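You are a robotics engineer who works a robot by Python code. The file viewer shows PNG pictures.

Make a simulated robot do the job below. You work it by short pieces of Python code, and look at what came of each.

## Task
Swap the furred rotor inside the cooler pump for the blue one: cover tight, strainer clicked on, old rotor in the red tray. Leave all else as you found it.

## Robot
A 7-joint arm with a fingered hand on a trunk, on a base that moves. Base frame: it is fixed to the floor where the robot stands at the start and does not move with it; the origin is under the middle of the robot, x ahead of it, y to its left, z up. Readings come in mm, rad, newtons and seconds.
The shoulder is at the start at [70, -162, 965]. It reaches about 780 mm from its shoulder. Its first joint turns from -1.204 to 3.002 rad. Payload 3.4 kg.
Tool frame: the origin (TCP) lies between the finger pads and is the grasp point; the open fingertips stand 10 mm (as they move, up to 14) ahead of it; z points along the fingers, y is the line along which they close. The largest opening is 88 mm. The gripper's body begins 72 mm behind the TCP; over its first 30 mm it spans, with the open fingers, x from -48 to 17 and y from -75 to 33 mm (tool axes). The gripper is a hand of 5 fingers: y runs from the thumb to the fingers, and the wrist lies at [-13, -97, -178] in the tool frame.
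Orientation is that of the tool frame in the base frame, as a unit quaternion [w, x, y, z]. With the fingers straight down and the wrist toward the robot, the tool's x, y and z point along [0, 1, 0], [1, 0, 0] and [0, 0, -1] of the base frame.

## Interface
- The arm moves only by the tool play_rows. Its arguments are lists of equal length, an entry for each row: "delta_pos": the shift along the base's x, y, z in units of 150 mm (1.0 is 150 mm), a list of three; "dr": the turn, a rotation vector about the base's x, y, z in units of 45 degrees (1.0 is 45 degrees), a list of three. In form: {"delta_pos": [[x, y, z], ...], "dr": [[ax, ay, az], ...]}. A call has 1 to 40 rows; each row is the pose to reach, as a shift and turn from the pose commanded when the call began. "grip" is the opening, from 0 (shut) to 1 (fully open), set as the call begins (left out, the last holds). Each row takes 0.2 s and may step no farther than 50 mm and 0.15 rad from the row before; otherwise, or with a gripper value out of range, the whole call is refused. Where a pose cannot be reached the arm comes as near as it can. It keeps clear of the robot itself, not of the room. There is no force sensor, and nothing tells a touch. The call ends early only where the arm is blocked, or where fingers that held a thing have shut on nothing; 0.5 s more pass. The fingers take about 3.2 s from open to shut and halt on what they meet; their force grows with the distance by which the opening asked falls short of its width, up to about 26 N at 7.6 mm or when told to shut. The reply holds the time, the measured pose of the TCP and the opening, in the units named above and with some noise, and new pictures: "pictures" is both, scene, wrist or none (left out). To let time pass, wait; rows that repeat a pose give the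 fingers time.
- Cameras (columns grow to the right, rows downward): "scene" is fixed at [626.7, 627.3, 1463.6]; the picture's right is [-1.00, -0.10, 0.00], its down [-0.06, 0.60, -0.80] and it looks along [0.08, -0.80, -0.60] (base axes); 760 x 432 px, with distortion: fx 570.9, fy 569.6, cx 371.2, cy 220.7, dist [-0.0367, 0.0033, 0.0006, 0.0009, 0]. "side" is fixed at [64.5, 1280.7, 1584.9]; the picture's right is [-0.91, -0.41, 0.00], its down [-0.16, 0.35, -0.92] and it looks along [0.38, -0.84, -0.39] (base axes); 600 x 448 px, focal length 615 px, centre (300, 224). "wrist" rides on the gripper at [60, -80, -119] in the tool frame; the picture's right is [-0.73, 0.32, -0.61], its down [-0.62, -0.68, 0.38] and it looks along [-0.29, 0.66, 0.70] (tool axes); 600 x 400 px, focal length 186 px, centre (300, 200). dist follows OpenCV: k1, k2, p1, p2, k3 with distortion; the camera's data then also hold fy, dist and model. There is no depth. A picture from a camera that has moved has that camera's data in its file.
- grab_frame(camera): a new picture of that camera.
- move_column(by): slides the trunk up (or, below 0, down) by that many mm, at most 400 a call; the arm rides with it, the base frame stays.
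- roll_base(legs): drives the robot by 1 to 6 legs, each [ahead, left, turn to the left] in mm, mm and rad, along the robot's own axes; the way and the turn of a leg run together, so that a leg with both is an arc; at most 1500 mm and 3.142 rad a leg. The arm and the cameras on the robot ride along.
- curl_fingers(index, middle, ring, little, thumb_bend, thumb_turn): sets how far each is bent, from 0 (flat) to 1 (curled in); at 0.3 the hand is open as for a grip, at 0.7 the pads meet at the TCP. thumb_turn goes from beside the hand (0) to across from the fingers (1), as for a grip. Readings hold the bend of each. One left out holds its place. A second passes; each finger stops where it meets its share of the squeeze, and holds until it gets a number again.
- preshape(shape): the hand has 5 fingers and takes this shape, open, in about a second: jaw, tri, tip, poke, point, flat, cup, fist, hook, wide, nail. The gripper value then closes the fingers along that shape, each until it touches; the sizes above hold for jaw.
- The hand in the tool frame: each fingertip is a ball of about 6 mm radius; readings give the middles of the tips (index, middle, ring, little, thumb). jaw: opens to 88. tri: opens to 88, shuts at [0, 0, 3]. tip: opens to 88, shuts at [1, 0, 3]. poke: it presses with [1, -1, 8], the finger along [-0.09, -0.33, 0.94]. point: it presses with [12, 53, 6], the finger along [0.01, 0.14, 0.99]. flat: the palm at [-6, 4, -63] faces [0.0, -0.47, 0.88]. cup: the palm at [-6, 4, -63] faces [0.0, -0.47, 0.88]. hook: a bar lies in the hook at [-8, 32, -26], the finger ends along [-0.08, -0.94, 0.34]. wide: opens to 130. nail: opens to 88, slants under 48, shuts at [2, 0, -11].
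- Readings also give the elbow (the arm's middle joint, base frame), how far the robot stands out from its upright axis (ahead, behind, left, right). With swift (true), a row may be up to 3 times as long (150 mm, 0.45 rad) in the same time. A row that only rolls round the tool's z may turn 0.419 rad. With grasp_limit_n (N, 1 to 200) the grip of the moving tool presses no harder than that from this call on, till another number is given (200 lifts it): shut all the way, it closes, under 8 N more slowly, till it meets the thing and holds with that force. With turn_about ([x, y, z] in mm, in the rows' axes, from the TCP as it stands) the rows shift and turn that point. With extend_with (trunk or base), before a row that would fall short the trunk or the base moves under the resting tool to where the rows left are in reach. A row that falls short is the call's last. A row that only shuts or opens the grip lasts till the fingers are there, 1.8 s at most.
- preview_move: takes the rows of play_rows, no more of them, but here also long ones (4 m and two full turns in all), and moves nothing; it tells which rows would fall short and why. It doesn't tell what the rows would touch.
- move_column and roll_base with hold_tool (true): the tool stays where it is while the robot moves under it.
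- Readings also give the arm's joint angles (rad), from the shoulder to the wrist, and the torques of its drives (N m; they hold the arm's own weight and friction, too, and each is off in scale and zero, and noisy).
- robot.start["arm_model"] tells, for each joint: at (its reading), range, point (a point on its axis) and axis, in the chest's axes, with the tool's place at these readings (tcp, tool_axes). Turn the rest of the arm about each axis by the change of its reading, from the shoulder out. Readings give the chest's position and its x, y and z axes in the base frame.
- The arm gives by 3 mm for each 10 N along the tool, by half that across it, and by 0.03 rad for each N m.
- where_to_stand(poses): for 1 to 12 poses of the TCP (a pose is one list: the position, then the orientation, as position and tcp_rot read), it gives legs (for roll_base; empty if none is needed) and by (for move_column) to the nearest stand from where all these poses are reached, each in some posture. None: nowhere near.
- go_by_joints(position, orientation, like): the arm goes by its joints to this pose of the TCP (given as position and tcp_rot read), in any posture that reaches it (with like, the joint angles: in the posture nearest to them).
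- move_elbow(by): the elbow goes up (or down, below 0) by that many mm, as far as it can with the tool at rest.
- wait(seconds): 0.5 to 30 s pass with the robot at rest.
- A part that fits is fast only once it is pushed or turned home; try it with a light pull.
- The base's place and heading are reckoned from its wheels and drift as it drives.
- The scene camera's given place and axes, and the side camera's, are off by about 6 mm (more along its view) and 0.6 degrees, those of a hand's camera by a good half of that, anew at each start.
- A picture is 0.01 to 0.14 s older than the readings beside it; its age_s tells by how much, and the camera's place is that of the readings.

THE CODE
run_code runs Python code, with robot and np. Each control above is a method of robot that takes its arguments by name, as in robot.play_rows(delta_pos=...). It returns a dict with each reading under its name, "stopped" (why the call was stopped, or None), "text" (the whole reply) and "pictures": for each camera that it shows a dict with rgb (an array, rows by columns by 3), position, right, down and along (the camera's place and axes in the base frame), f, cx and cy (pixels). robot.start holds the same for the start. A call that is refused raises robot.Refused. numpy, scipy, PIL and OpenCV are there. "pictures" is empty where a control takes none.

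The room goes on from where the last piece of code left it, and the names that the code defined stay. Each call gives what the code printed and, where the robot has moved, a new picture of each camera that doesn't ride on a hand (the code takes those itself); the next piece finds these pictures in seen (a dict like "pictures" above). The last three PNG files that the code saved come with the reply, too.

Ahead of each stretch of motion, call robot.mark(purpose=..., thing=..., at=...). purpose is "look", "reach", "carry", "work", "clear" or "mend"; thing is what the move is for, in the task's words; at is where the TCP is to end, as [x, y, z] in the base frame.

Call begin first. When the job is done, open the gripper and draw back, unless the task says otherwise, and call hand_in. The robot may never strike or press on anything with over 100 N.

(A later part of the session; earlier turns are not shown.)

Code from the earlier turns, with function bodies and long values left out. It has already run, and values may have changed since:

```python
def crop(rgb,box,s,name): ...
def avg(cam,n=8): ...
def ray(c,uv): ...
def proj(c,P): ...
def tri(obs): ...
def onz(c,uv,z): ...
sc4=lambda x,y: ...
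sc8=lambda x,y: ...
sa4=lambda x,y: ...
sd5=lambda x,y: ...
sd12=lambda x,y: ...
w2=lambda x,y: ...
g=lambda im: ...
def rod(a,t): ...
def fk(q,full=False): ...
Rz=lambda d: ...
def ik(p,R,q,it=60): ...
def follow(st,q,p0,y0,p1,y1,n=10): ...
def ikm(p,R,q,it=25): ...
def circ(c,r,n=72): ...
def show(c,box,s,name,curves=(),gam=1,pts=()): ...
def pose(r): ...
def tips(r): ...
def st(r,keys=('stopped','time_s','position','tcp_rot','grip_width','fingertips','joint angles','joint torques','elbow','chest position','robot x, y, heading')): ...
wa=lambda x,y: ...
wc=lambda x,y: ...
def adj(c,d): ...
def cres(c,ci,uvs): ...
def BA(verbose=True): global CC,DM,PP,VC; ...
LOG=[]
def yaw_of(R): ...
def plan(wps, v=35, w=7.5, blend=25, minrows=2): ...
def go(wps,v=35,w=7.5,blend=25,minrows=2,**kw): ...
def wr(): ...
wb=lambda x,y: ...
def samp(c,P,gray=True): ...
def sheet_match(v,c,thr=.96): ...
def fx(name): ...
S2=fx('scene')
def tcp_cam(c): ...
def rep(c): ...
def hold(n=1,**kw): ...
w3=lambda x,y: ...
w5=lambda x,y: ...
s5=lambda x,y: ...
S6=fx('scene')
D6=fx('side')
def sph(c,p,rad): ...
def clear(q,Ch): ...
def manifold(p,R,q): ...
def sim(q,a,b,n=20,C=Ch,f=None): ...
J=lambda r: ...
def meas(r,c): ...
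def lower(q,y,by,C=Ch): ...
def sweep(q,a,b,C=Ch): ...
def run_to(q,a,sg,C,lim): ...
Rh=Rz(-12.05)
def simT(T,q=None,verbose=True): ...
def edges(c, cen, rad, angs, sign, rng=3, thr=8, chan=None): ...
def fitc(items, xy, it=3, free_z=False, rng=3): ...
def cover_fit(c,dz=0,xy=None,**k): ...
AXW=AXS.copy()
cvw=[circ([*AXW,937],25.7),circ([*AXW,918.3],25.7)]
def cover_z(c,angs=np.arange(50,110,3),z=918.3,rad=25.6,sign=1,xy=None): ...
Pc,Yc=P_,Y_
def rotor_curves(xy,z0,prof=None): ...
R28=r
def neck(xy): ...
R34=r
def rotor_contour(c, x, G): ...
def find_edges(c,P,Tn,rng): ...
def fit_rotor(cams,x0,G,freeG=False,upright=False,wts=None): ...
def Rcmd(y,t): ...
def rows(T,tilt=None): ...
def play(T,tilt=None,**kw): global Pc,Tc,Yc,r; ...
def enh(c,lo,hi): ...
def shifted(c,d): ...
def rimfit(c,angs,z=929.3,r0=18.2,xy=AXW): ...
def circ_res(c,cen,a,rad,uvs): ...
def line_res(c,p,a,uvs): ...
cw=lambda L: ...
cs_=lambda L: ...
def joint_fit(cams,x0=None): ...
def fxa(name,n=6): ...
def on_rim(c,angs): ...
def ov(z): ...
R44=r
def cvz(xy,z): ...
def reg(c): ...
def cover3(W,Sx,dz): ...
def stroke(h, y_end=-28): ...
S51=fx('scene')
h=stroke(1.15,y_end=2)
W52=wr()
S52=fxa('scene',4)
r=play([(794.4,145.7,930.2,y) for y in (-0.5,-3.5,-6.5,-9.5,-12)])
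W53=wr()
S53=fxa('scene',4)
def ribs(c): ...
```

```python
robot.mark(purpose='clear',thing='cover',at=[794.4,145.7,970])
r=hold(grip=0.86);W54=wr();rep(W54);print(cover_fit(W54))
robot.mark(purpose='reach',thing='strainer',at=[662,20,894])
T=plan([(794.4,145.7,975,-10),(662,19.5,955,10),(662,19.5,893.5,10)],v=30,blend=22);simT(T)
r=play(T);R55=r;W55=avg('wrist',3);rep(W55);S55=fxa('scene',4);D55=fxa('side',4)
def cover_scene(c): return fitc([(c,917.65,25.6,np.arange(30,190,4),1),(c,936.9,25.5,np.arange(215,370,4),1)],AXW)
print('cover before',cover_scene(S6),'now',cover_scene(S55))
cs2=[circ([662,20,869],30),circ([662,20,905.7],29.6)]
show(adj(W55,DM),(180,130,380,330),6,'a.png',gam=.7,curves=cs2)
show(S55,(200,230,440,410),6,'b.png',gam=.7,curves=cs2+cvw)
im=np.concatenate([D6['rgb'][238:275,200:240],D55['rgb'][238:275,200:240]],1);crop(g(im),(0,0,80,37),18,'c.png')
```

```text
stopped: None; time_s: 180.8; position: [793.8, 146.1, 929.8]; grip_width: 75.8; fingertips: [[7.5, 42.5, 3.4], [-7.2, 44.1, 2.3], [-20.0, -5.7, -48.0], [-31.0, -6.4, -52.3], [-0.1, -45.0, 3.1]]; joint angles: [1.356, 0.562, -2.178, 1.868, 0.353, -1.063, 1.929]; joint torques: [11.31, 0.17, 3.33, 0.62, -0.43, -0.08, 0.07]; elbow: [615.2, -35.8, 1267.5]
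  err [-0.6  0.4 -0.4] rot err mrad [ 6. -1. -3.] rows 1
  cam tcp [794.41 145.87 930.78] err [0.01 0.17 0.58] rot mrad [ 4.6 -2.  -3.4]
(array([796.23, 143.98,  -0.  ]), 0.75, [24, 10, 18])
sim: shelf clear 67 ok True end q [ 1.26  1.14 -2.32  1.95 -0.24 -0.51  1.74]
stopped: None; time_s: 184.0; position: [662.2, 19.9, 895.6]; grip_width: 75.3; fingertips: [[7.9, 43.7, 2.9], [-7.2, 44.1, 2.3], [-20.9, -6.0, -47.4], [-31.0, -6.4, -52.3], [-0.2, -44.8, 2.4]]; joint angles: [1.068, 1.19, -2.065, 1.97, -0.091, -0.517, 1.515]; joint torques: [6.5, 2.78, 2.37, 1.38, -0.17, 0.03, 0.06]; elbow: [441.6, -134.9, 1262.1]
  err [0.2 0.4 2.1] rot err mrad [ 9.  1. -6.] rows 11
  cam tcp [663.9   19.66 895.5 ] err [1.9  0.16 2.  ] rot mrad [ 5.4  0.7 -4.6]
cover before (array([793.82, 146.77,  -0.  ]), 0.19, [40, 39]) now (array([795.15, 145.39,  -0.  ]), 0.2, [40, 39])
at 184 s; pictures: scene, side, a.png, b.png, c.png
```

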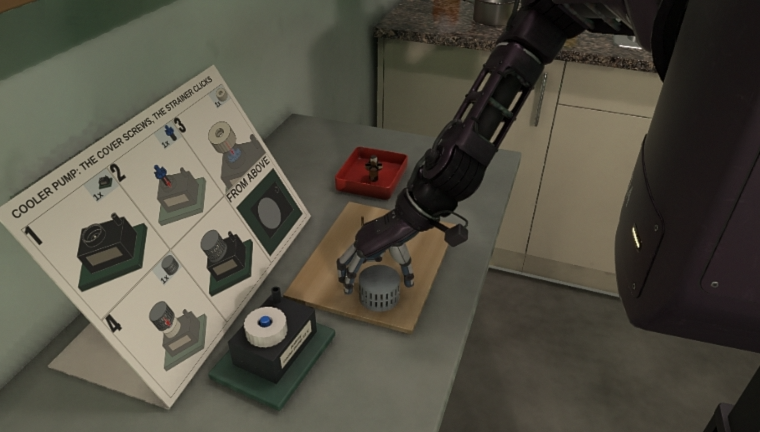

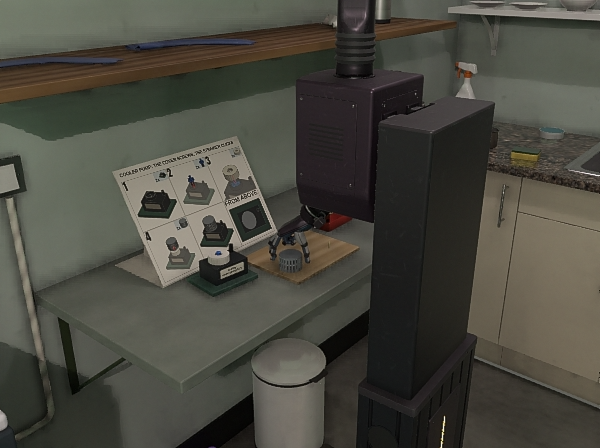

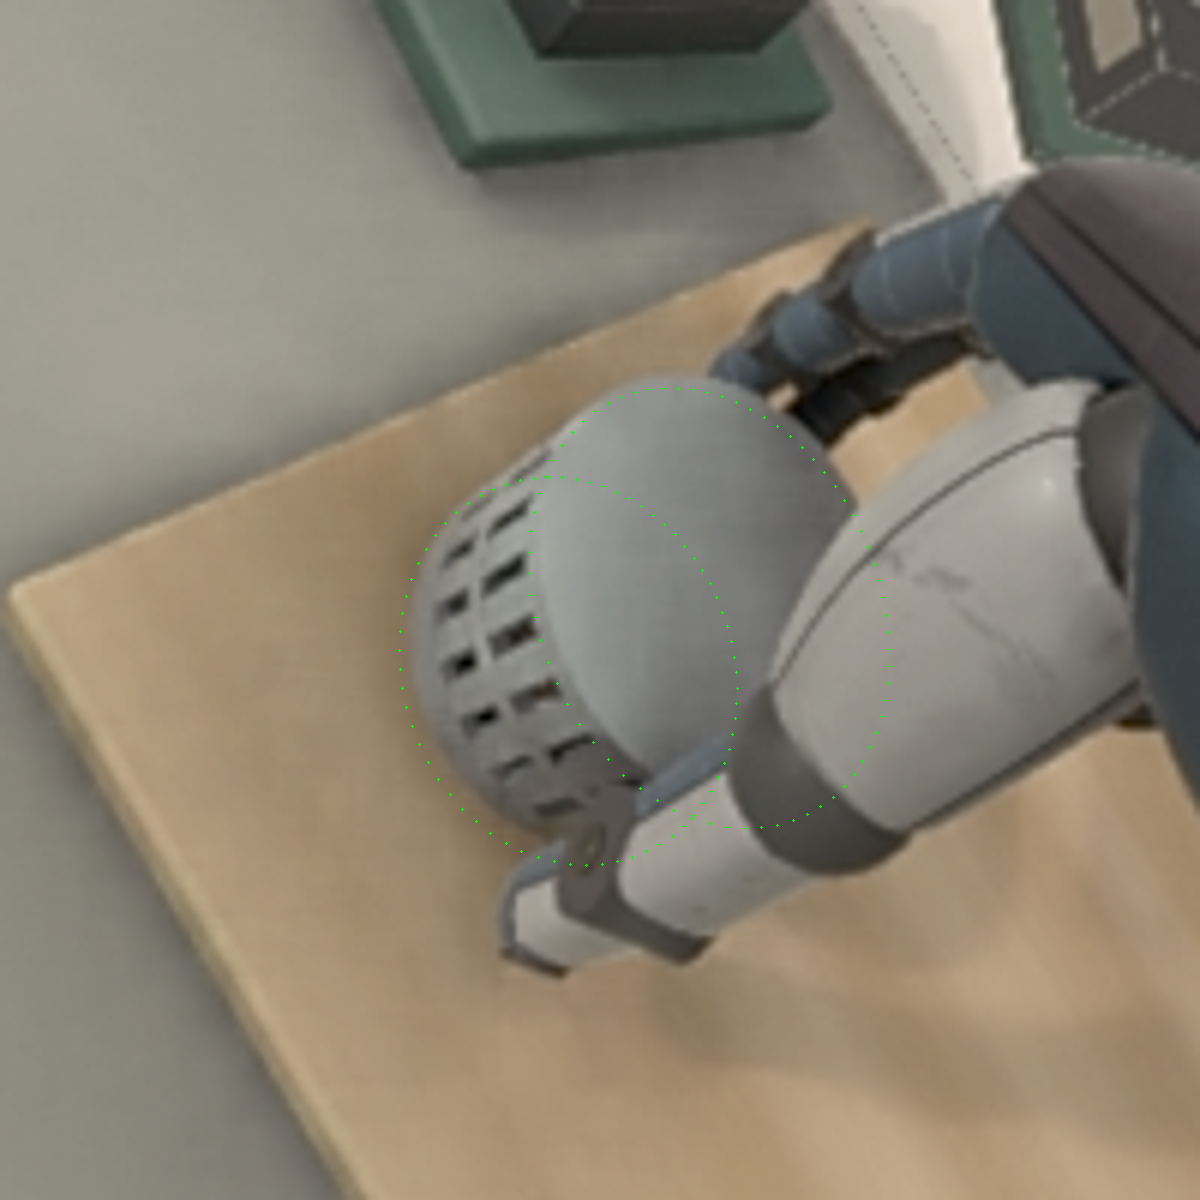

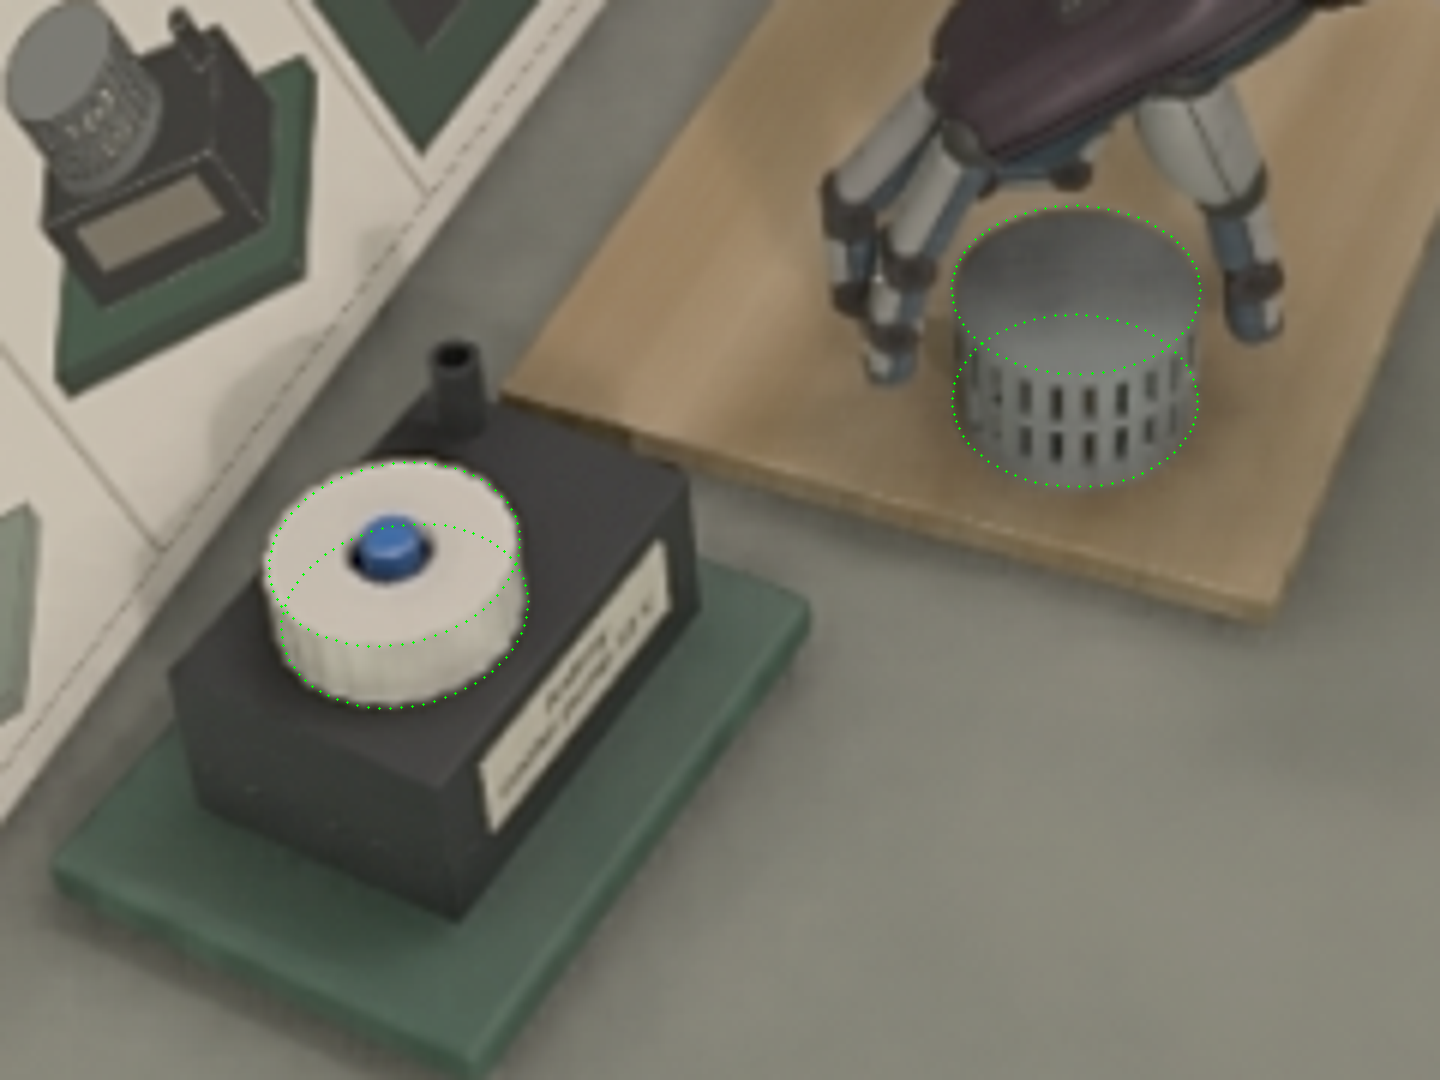

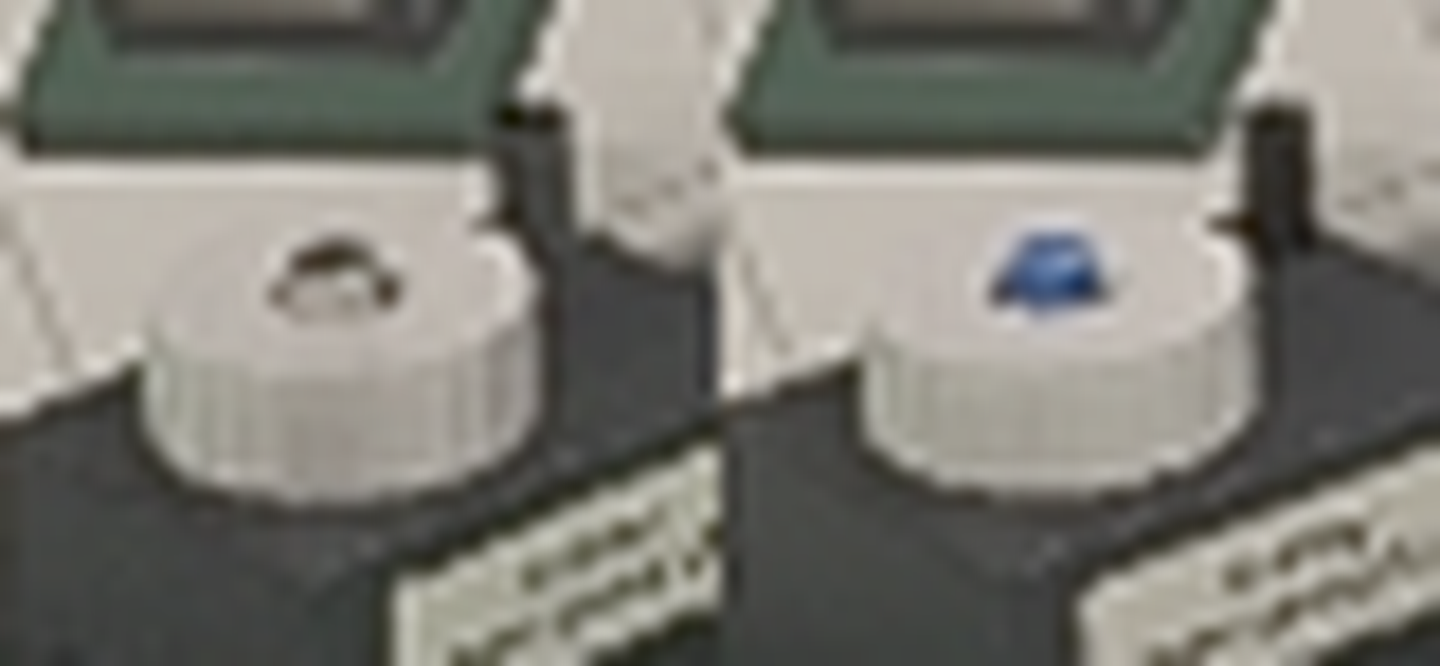

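```python
AX2=AXW+[1.33,-1.38]
r=hold(grip=0);W56=wr()
robot.mark(purpose='carry',thing='strainer',at=[795.6,144.4,943])
T=np.r_[plan([(662,19.5,945,10),(715,75,992,12),(795.6,144.4,994,15),(795.6,144.4,974,15)],v=28,blend=18),[(795.6,144.4,969,15)]];simT(T)
r=play(T);R57=r;W57=avg('wrist',3);rep(W57);S57=fxa('scene',3);D57=fxa('side',3)
def sv(z,xy=AX2): return [circ([*xy,z],30.1),circ([*xy,z+36.7],29.6)]
show(adj(W57,DM),(180,130,380,330),6,'a.png',gam=.7,curves=sv(943.5)+[circ([*AX2,918],25.6)])
show(S57,(225,265,310,360),12,'b.png',gam=.7,curves=sv(943.5)+[circ([*AX2,918],25.6)])
show(D57,(195,220,245,275),20,'c.png',gam=.6,curves=sv(943.5))
```

```text
stopped: None; time_s: 185.7; position: [662.2, 20.0, 895.6]; grip_width: 46.6; fingertips: [[8.7, 31.5, 4.0], [-7.3, 31.5, 2.9], [-20.7, -6.0, -51.3], [-29.7, -6.1, -55.1], [1.0, -32.1, 3.3]]; joint angles: [1.068, 1.19, -2.065, 1.97, -0.091, -0.518, 1.515]; joint torques: [6.35, 3.41, 2.73, 1.53, -0.24, 0.12, 0.08]; elbow: [443.4, -135.1, 1265.2]
  err [0.2 0.5 2.1] rot err mrad [ 9.  1. -6.] rows 1
sim: shelf clear 84 ok True end q [ 1.39  0.75 -2.06  1.91  0.47 -0.72  1.31]
stopped: None; time_s: 189.5; position: [793.3, 144.9, 970.5]; grip_width: 43.1; fingertips: [[8.1, 31.6, 3.0], [-7.5, 30.8, 2.8], [-20.4, -4.1, -54.2], [-30.7, -4.1, -58.7], [-0.3, -33.3, 2.5]]; joint angles: [1.384, 0.749, -2.058, 1.929, 0.452, -0.744, 1.326]; joint torques: [10.46, 0.41, 3.99, 0.81, -0.32, 0.19, 0.09]; elbow: [576.4, -81.6, 1286.0]
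  err [-2.3  0.5  1.5] rot err mrad [ 7. -0. -6.] rows 13
  cam tcp [793.8  144.13 969.63] err [-1.8  -0.27  0.63] rot mrad [ 4.2 -2.  -7.5]
at 189 s; pictures: scene, side, a.png, b.png, c.png
```

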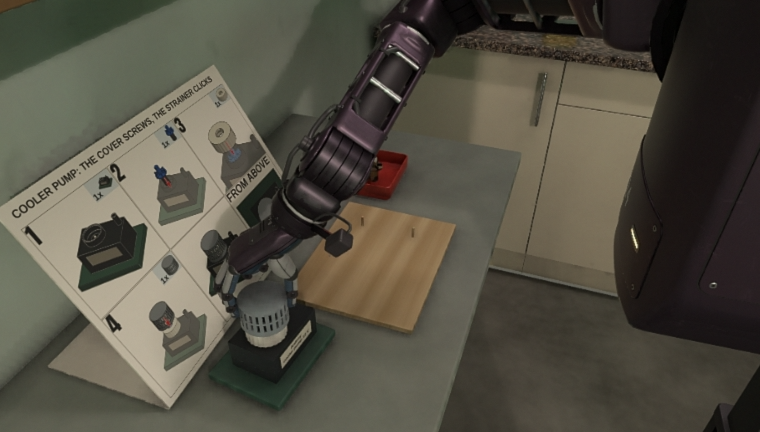

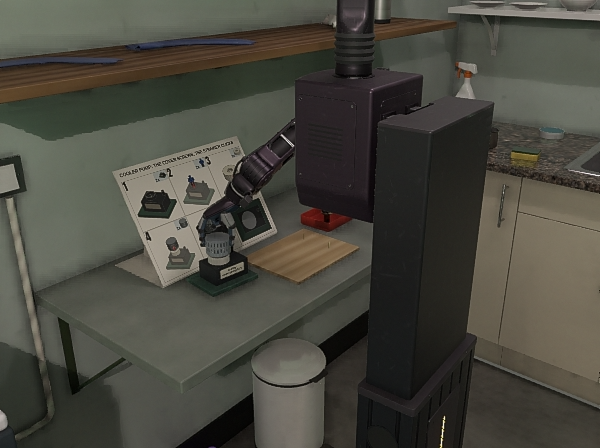

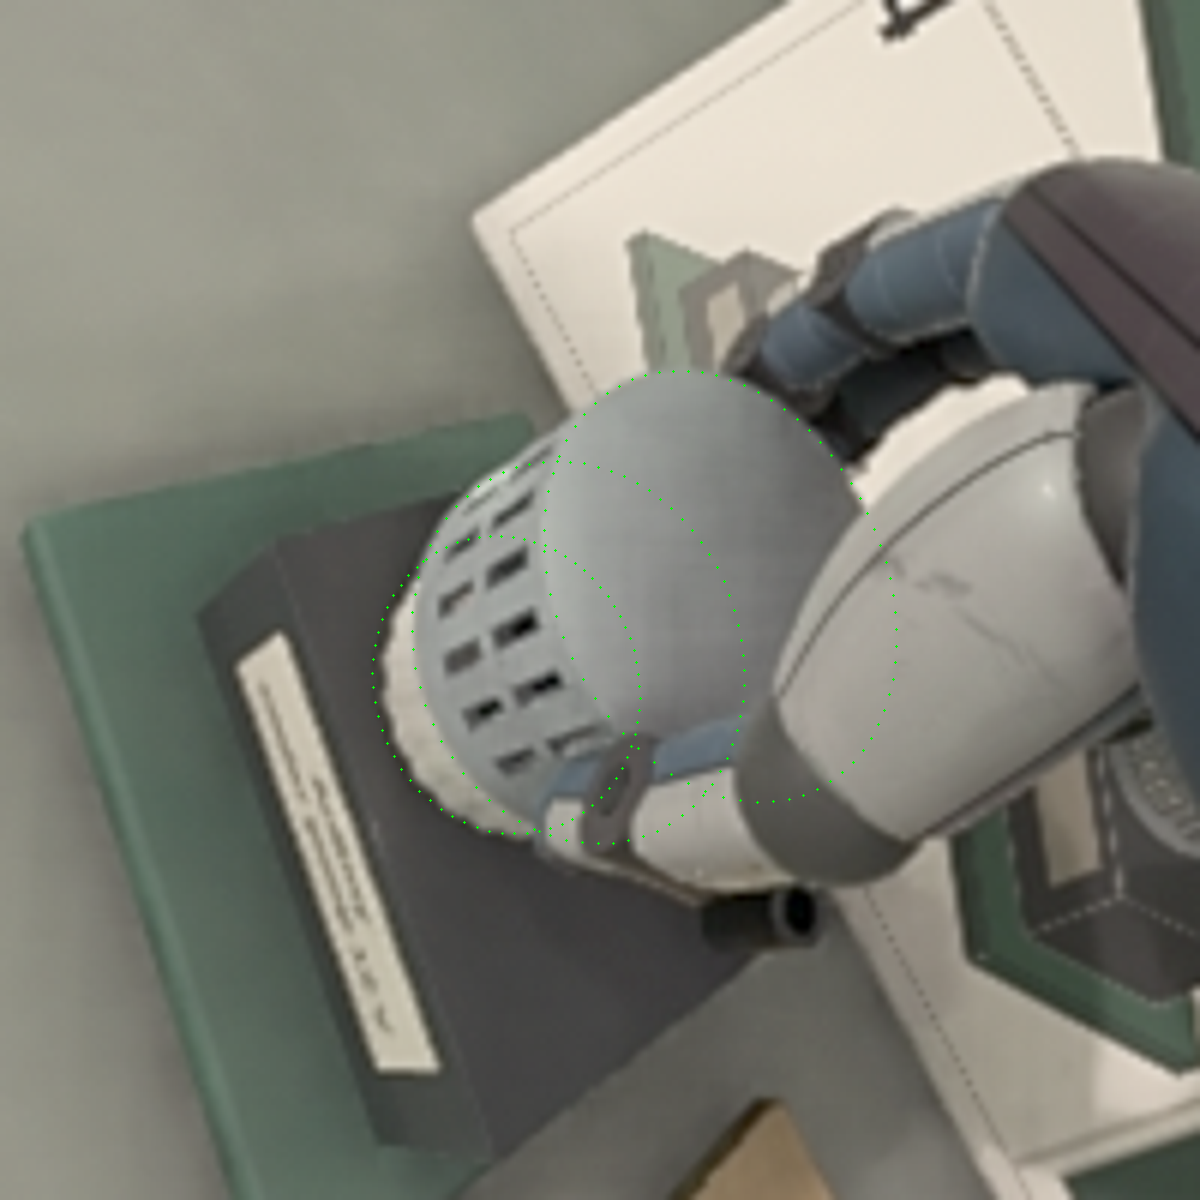

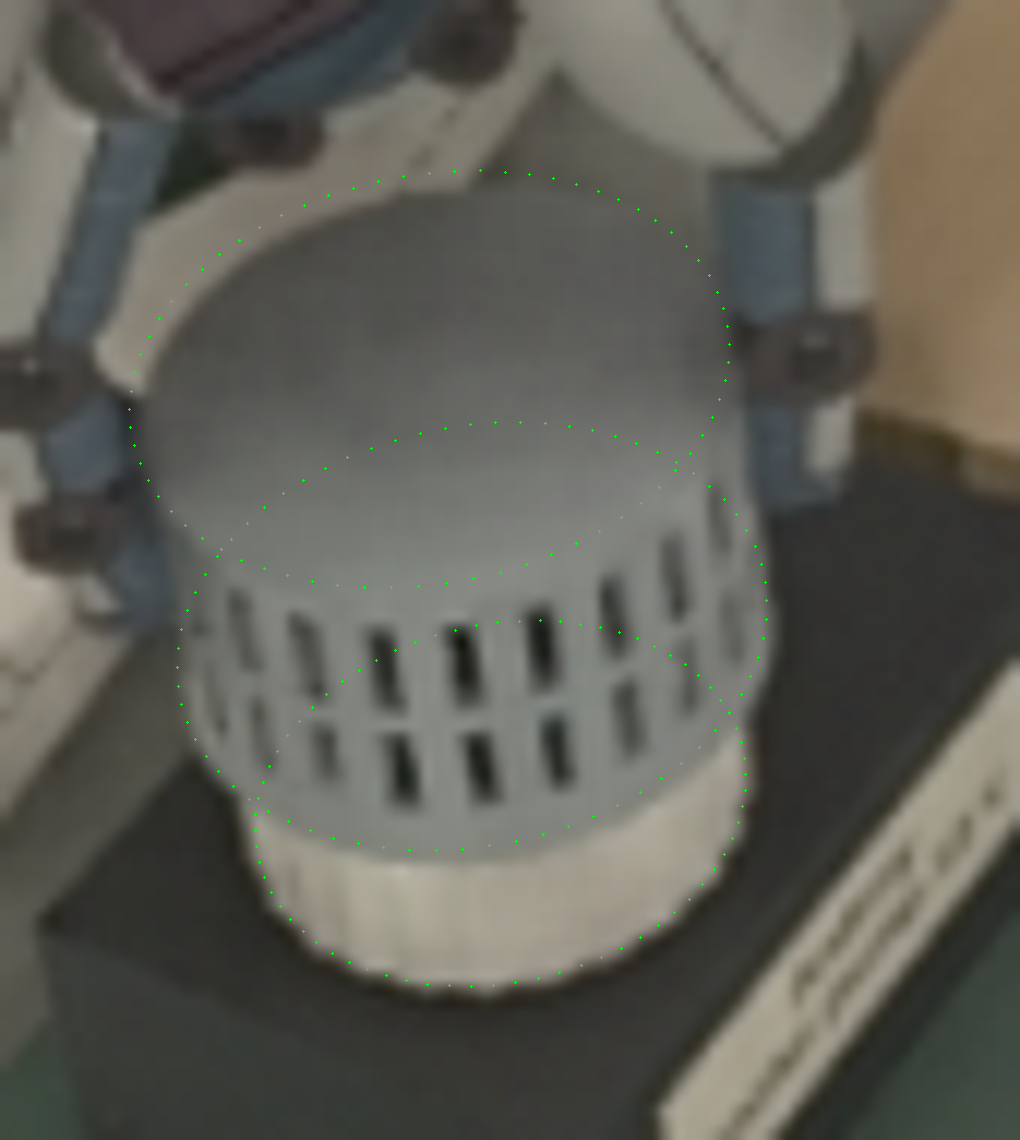

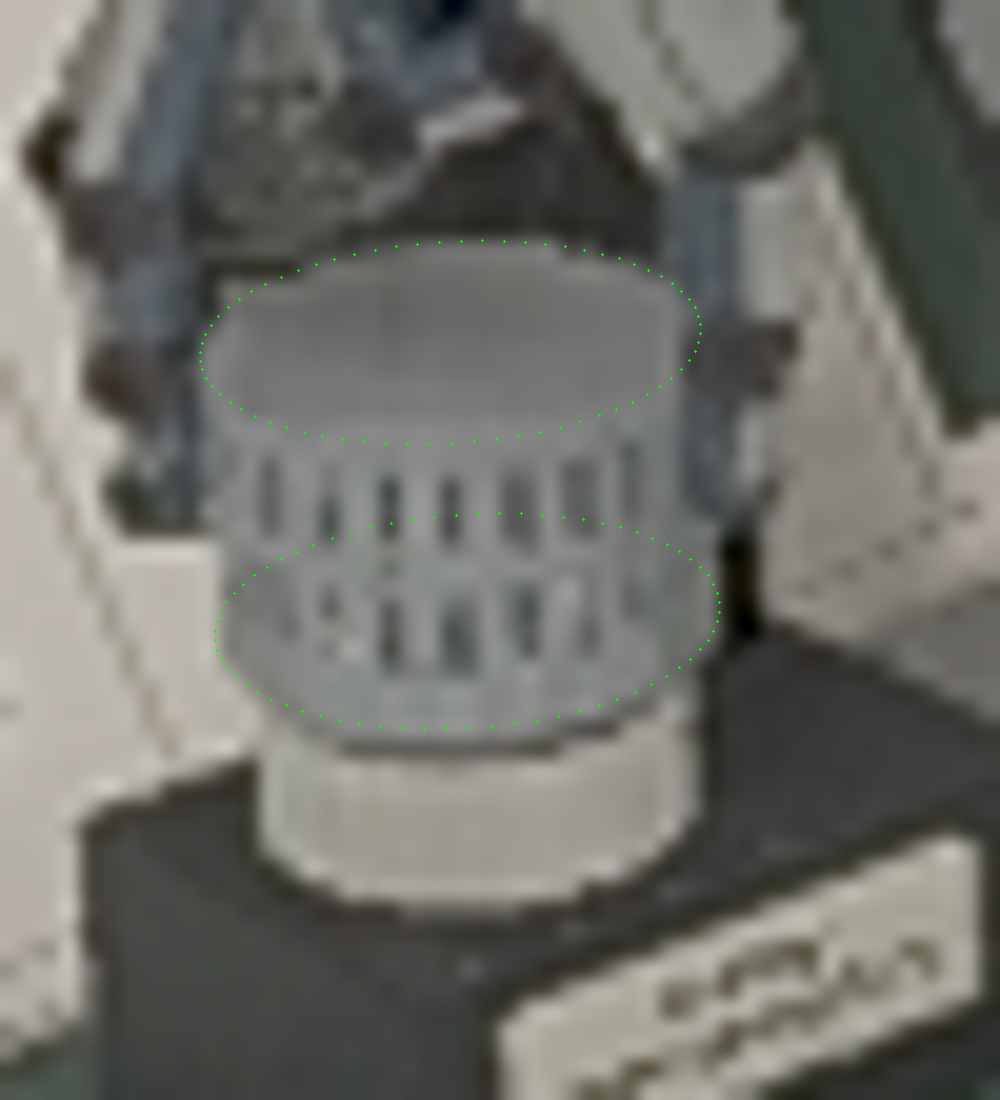

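```python
r=play([(796.2,144.2,z,15) for z in (967,964.5,962,959,955.5,952,949)])
if abs(pose(r)[0][2]-949)<3:
    robot.mark(purpose='work',thing='strainer',at=[796,144.3,941])
    r=play([(796.0,144.3,z,15) for z in (947,945,943,941)])
W58=avg('wrist',3);rep(W58);S58=fxa('scene',4);D58=fxa('side',4)
def str_z(c,xy,z=918.3): return cover_z(c,np.arange(70,140,3),z,30.1,1,xy)
print('start',str_z(VC['scene'],AXW),str_z(VC['side'],AXW),'now',str_z(S58,AX2,919),str_z(D58,AX2,919))
show(adj(W58,DM),(180,130,380,330),6,'a.png',gam=.7,curves=sv(918.3))
show(S58,(225,265,310,360),12,'b.png',gam=.7,curves=sv(918.3))
show(D58,(195,220,245,275),20,'c.png',gam=.6,curves=sv(918.3))
```

```text
stopped: None; time_s: 191.2; position: [795.3, 144.1, 949.8]; grip_width: 43.7; fingertips: [[8.1, 31.6, 3.0], [-7.5, 30.8, 2.8], [-20.4, -4.1, -54.2], [-30.7, -4.1, -58.7], [-0.3, -33.3, 2.5]]; joint angles: [1.328, 0.73, -2.047, 1.871, 0.41, -0.717, 1.333]; joint torques: [10.42, -0.16, 4.15, 0.72, -0.41, 0.34, 0.08]; elbow: [579.6, -73.4, 1269.8]
  err [-0.9 -0.1  0.8] rot err mrad [ 7. -0. -6.] rows 7
stopped: None; time_s: 192.2; position: [795.7, 143.0, 944.3]; grip_width: 43.9; fingertips: [[8.1, 31.6, 3.0], [-7.5, 30.8, 2.8], [-20.4, -4.1, -54.2], [-30.7, -4.1, -58.7], [-0.3, -33.3, 2.5]]; joint angles: [1.309, 0.726, -2.04, 1.854, 0.396, -0.707, 1.335]; joint torques: [8.17, 0.23, 1.89, 0.45, 0.08, 0.07, 0.03]; elbow: [578.7, -70.8, 1266.3]
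  err [-0.3 -1.3  3.3] rot err mrad [ 6. -2. -6.] rows 4
  cam tcp [795.23 143.98 942.85] err [-0.77 -0.32  1.85] rot mrad [ 5.8 -2.9 -6.8]
start (np.float64(917.97), 24) (np.float64(917.76), 22) now (np.float64(918.45), 24) (np.float64(918.29), 24)
at 192 s; pictures: scene, side, a.png, b.png, c.png
```

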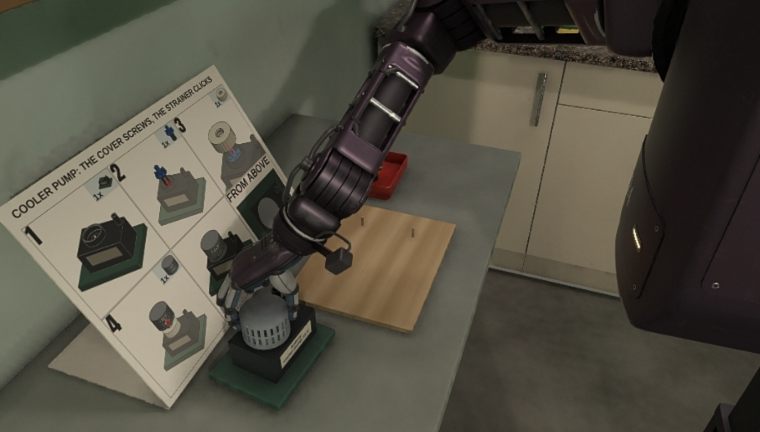

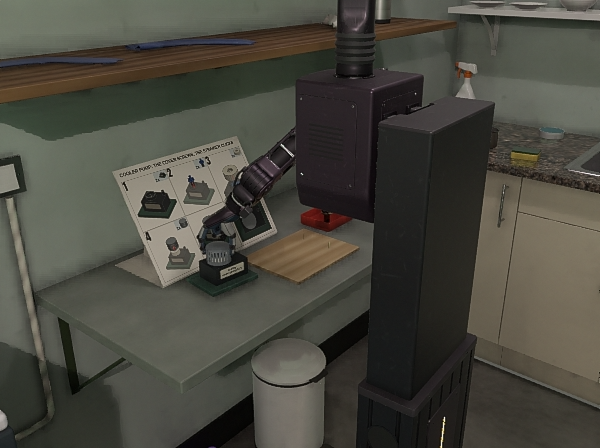

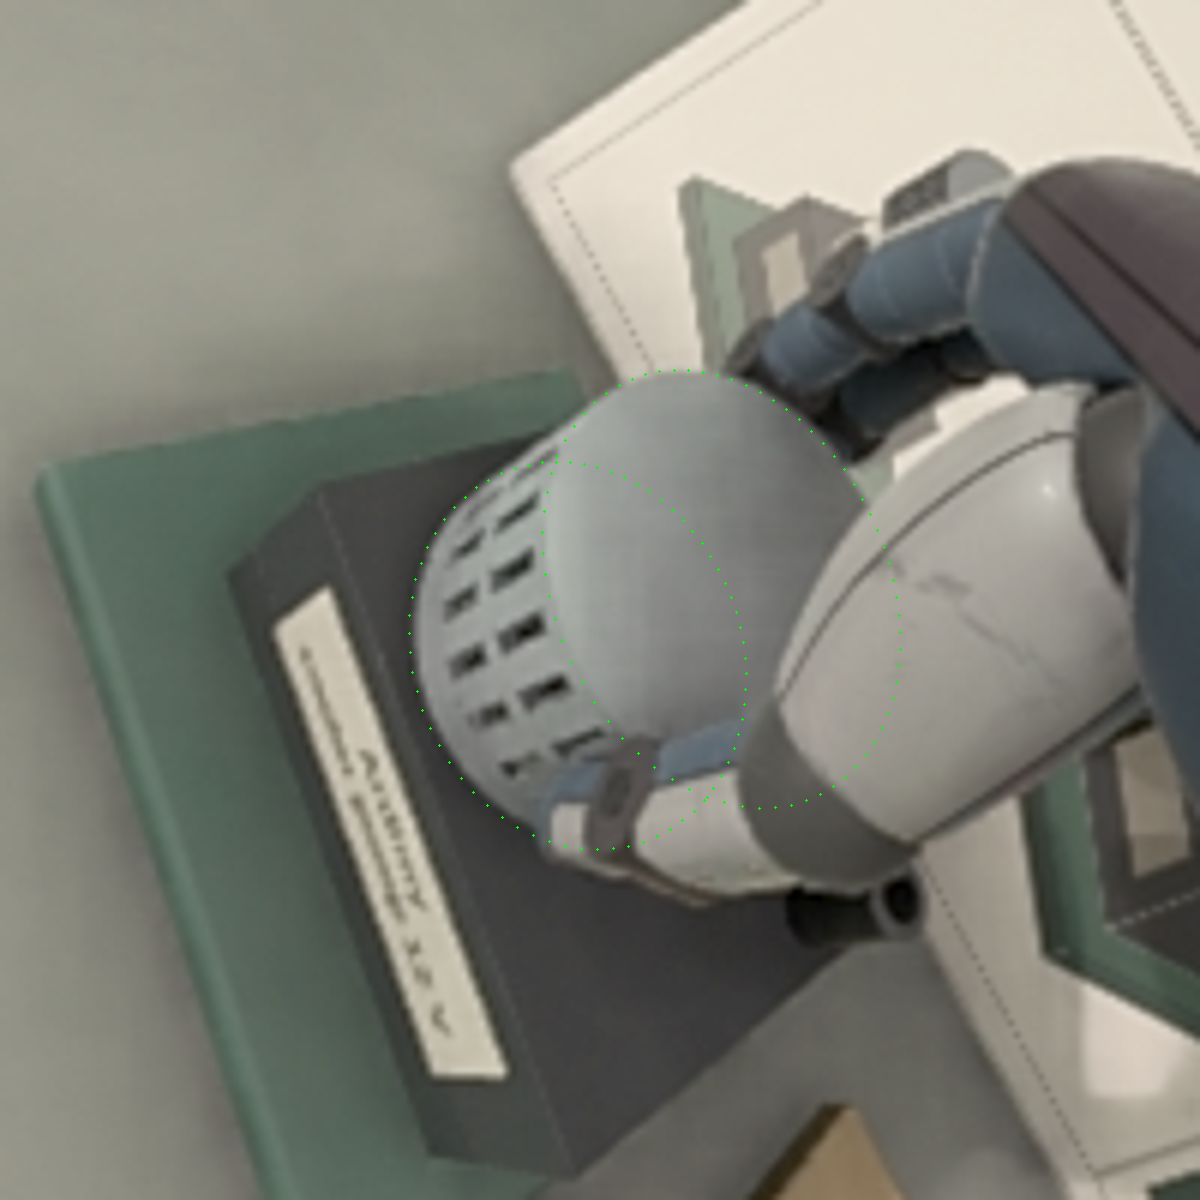

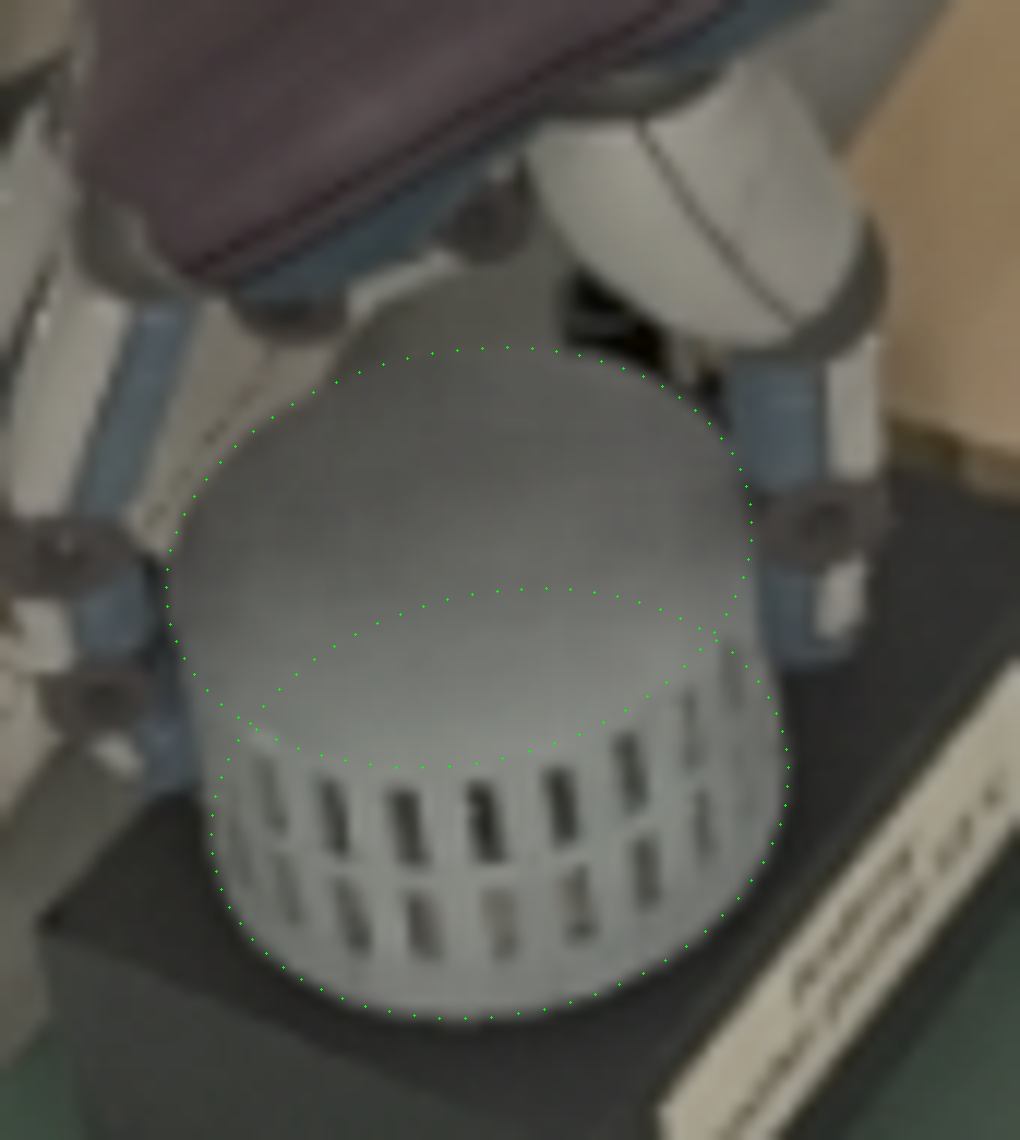

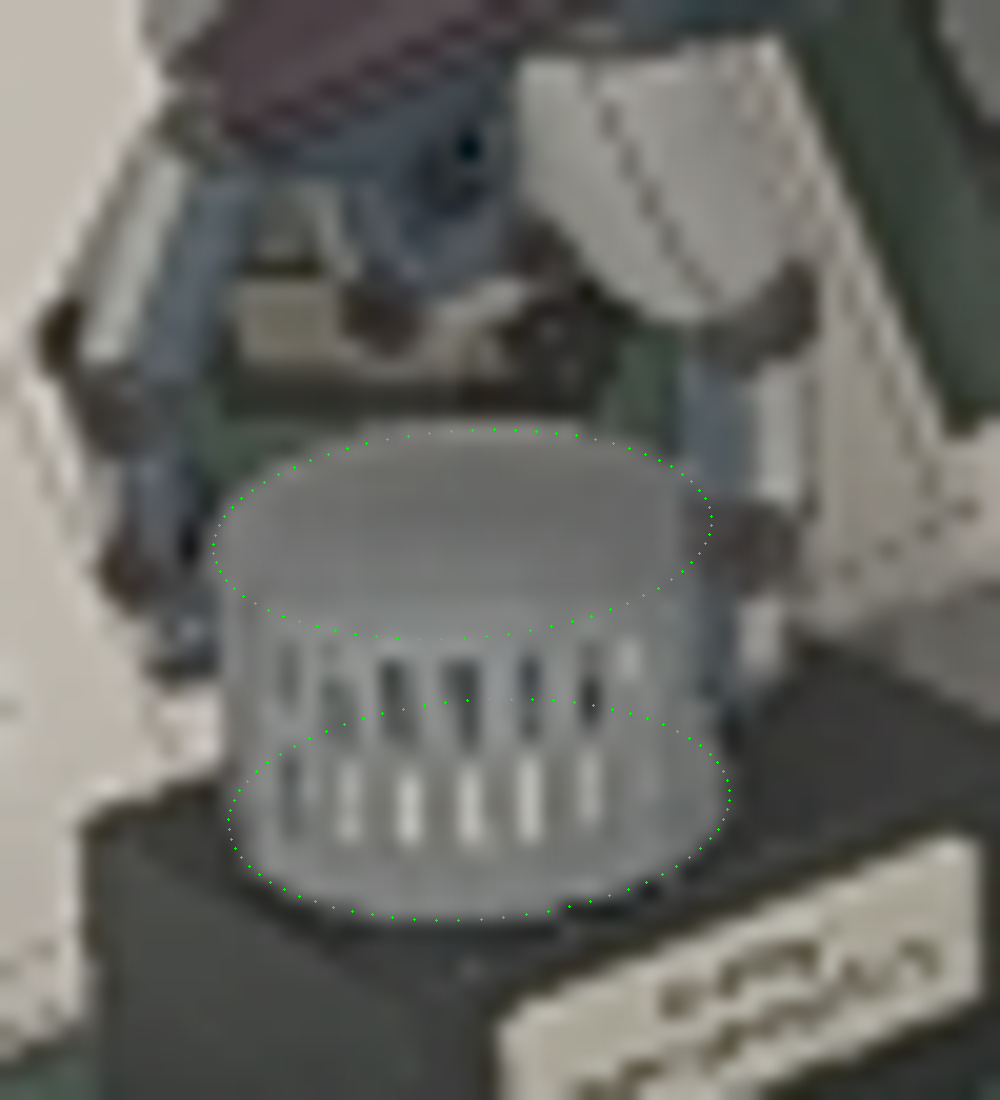

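```python
r=play([(796.0,144.3,z,15) for z in (939.5,938,936.5)])
W59=avg('wrist',3);rep(W59);S59=fxa('scene',4);D59=fxa('side',4)
print('now',str_z(S59,AX2,918.5),str_z(D59,AX2,918.5))
def str_fit(c,xy): return fitc([(c,918,30.1,np.arange(35,190,3),1)],xy)
print(str_fit(VC['scene'],AXW),str_fit(S2,AXW),str_fit(S58,AX2),str_fit(S59,AX2),AX2-AXW)
show(adj(W59,DM),(180,130,380,330),6,'a.png',gam=.7,curves=sv(918.3))
```

```text
stopped: None; time_s: 193.0; position: [794.9, 145.2, 942.5]; grip_width: 44.1; fingertips: [[7.0, 32.2, 2.8], [-7.5, 30.8, 2.8], [-20.4, -4.1, -54.2], [-30.7, -4.1, -58.7], [-0.3, -33.3, 2.5]]; joint angles: [1.302, 0.724, -2.039, 1.847, 0.391, -0.705, 1.337]; joint torques: [6.35, -0.67, 0.73, 0.62, 0.35, 0.16, 0.02]; elbow: [580.1, -72.2, 1264.7]
  err [-1.1  0.9  6. ] rot err mrad [ 5. -6. -5.] rows 3
  cam tcp [795.66 144.53 942.74] err [-0.34  0.23  6.24] rot mrad [ 2.6 -3.7 -8.6]
now (np.float64(917.8), 24) (np.float64(917.64), 24)
(array([793.96, 146.45,  -0.  ]), 0.11, [52]) (array([793.71, 146.56,  -0.  ]), 0.11, [52]) (array([795.42, 144.69,  -0.  ]), 0.11, [52]) (array([795.25, 145.2 ,  -0.  ]), 0.11, [52]) [ 1.33 -1.38]
at 193 s; pictures: scene, side, a.png
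```

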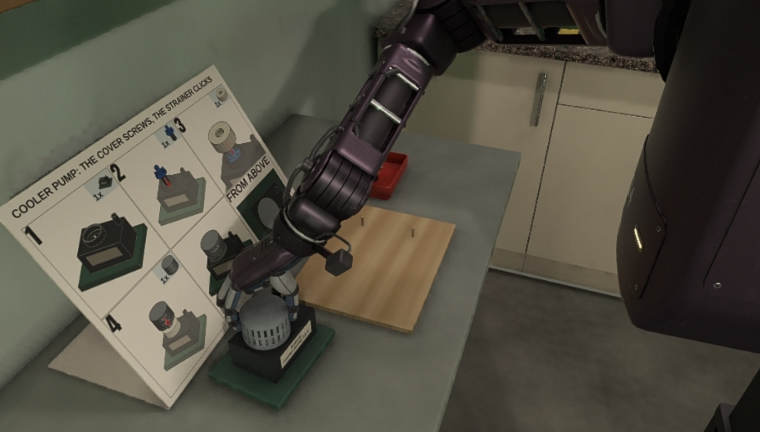

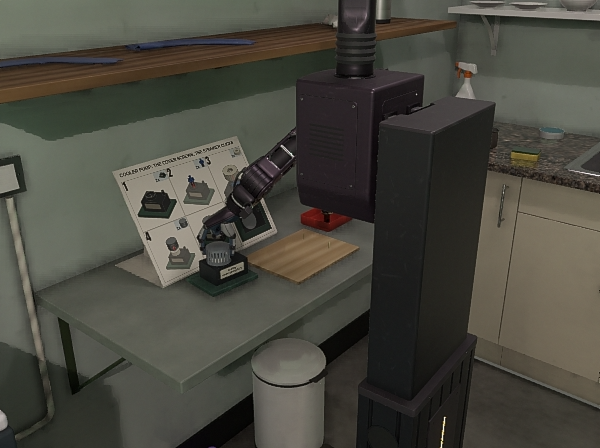

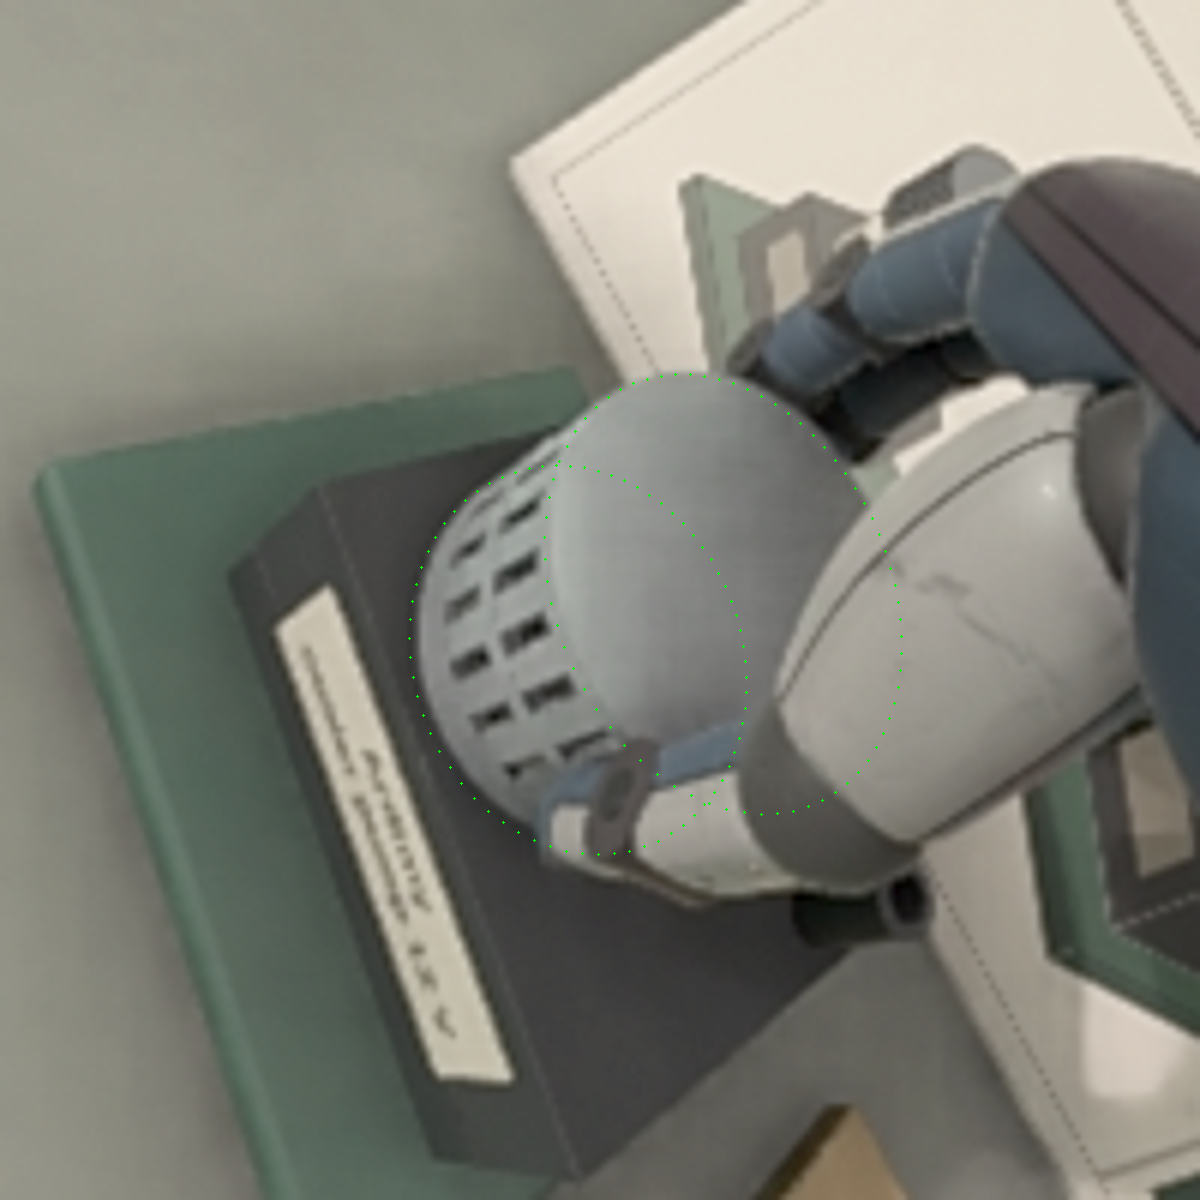

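```python
r=play([(796.0,144.3,z,15) for z in (939,941.2,942.6,943.6)])
W60=avg('wrist',3);rep(W60);S60=fxa('scene',4);D60=fxa('side',4)
print('now',str_z(S60,AX2,918.5),str_z(D60,AX2,918.5),str_fit(S60,AX2))
```

```text
stopped: None; time_s: 194.1; position: [794.9, 144.0, 944.0]; grip_width: 44.2; fingertips: [[7.0, 32.2, 2.8], [-7.5, 30.8, 2.8], [-20.4, -4.1, -54.2], [-30.7, -4.1, -58.7], [-0.3, -33.3, 2.5]]; joint angles: [1.307, 0.73, -2.039, 1.859, 0.398, -0.71, 1.332]; joint torques: [10.55, 0.86, 3.12, 1.6, -0.03, 0.13, 0.07]; elbow: [581.1, -71.9, 1263.7]
  err [-1.1 -0.3  0.4] rot err mrad [ 9. -1. -5.] rows 4
  cam tcp [795.35 142.9  944.24] err [-0.65 -1.4   0.64] rot mrad [ 4.  -1.  -5.4]
now (np.float64(917.8), 24) (np.float64(917.58), 24) (array([795.24, 145.2 ,  -0.  ]), 0.11, [52])
at 194 s; pictures: scene, side
```

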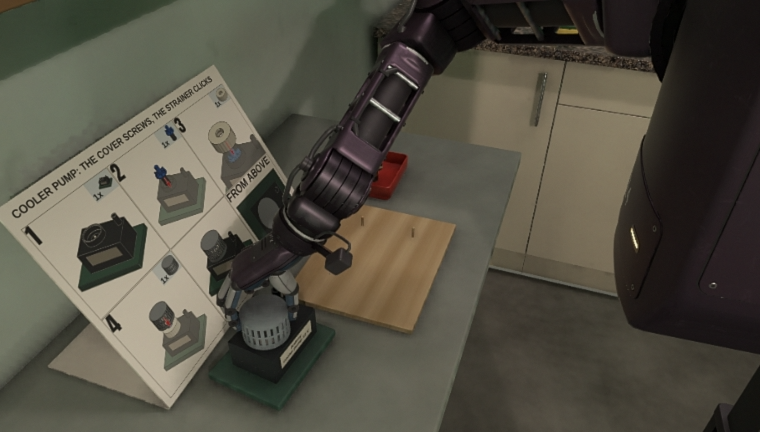

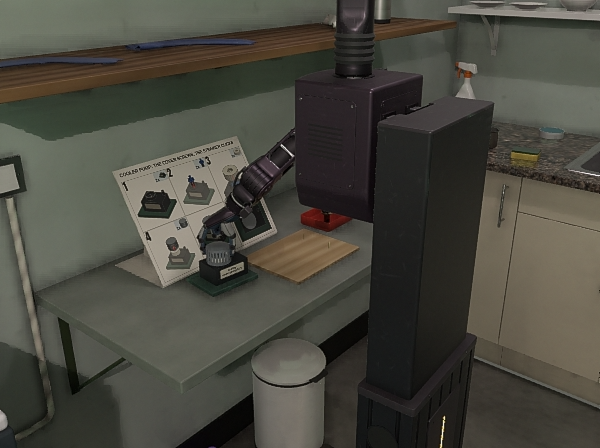

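```python
r=play([(795.8,144.3,z,15) for z in (944.6,945.4)])
W61=avg('wrist',3);rep(W61);S61=fxa('scene',4);D61=fxa('side',4)
print('now',str_z(S61,AX2,918.5),str_z(D61,AX2,918.5),str_fit(S61,AX2))
def force(rr,t0):
    P,R,ps,axs=fk(J(rr),True);Jt=np.c_[np.cross(axs,P-ps)/1000,axs];sg=np.array([.4,.4,.25,.25,.08,.08,.04])
    M=np.r_[Jt/sg[:,None],np.c_[np.zeros((3,3)),np.eye(3)/.05]];F=np.linalg.lstsq(M,np.r_[(np.array(rr['joint torques'])-t0)/sg,0,0,0],rcond=None)[0];return (Rh@F[:3]).round(1)
t0=np.mean([x['joint torques'] for x in (R28,R34,R44,R57,LOG[-5][2])],0)
for L in LOG[-5:]:print(L[0],force(L[2],t0))
```

```text
stopped: None; time_s: 194.7; position: [795.0, 143.8, 944.3]; grip_width: 44.2; fingertips: [[6.3, 32.4, 4.0], [-7.5, 30.8, 2.8], [-20.4, -4.1, -54.2], [-30.7, -4.1, -58.7], [-0.3, -33.3, 2.5]]; joint angles: [1.33, 0.723, -2.068, 1.861, 0.391, -0.703, 1.36]; joint torques: [12.51, 0.15, 4.51, 0.59, -0.45, 0.14, 0.08]; elbow: [581.6, -72.5, 1269.1]
  err [-0.8 -0.5 -1.1] rot err mrad [ 7. -0. -5.] rows 2
  cam tcp [795.52 142.76 944.46] err [-0.28 -1.54 -0.94] rot mrad [ 3.7  0.1 -5.5]
now (np.float64(917.84), 24) (np.float64(917.64), 24) (array([795.27, 145.19,  -0.  ]), 0.11, [52])
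[796.2 144.2 949. ] [ 1.4  0.8 -1.4]
[796.  144.3 941. ] [-0.4  0.1 -6.2]
[796.  144.3 936.5] [ -0.4   1.4 -10.5]
[796.  144.3 943.6] [-4.2 -1.3  2.6]
[795.8 144.3 945.4] [ 0.2 -0.9  2.6]
at 195 s; pictures: scene, side
```

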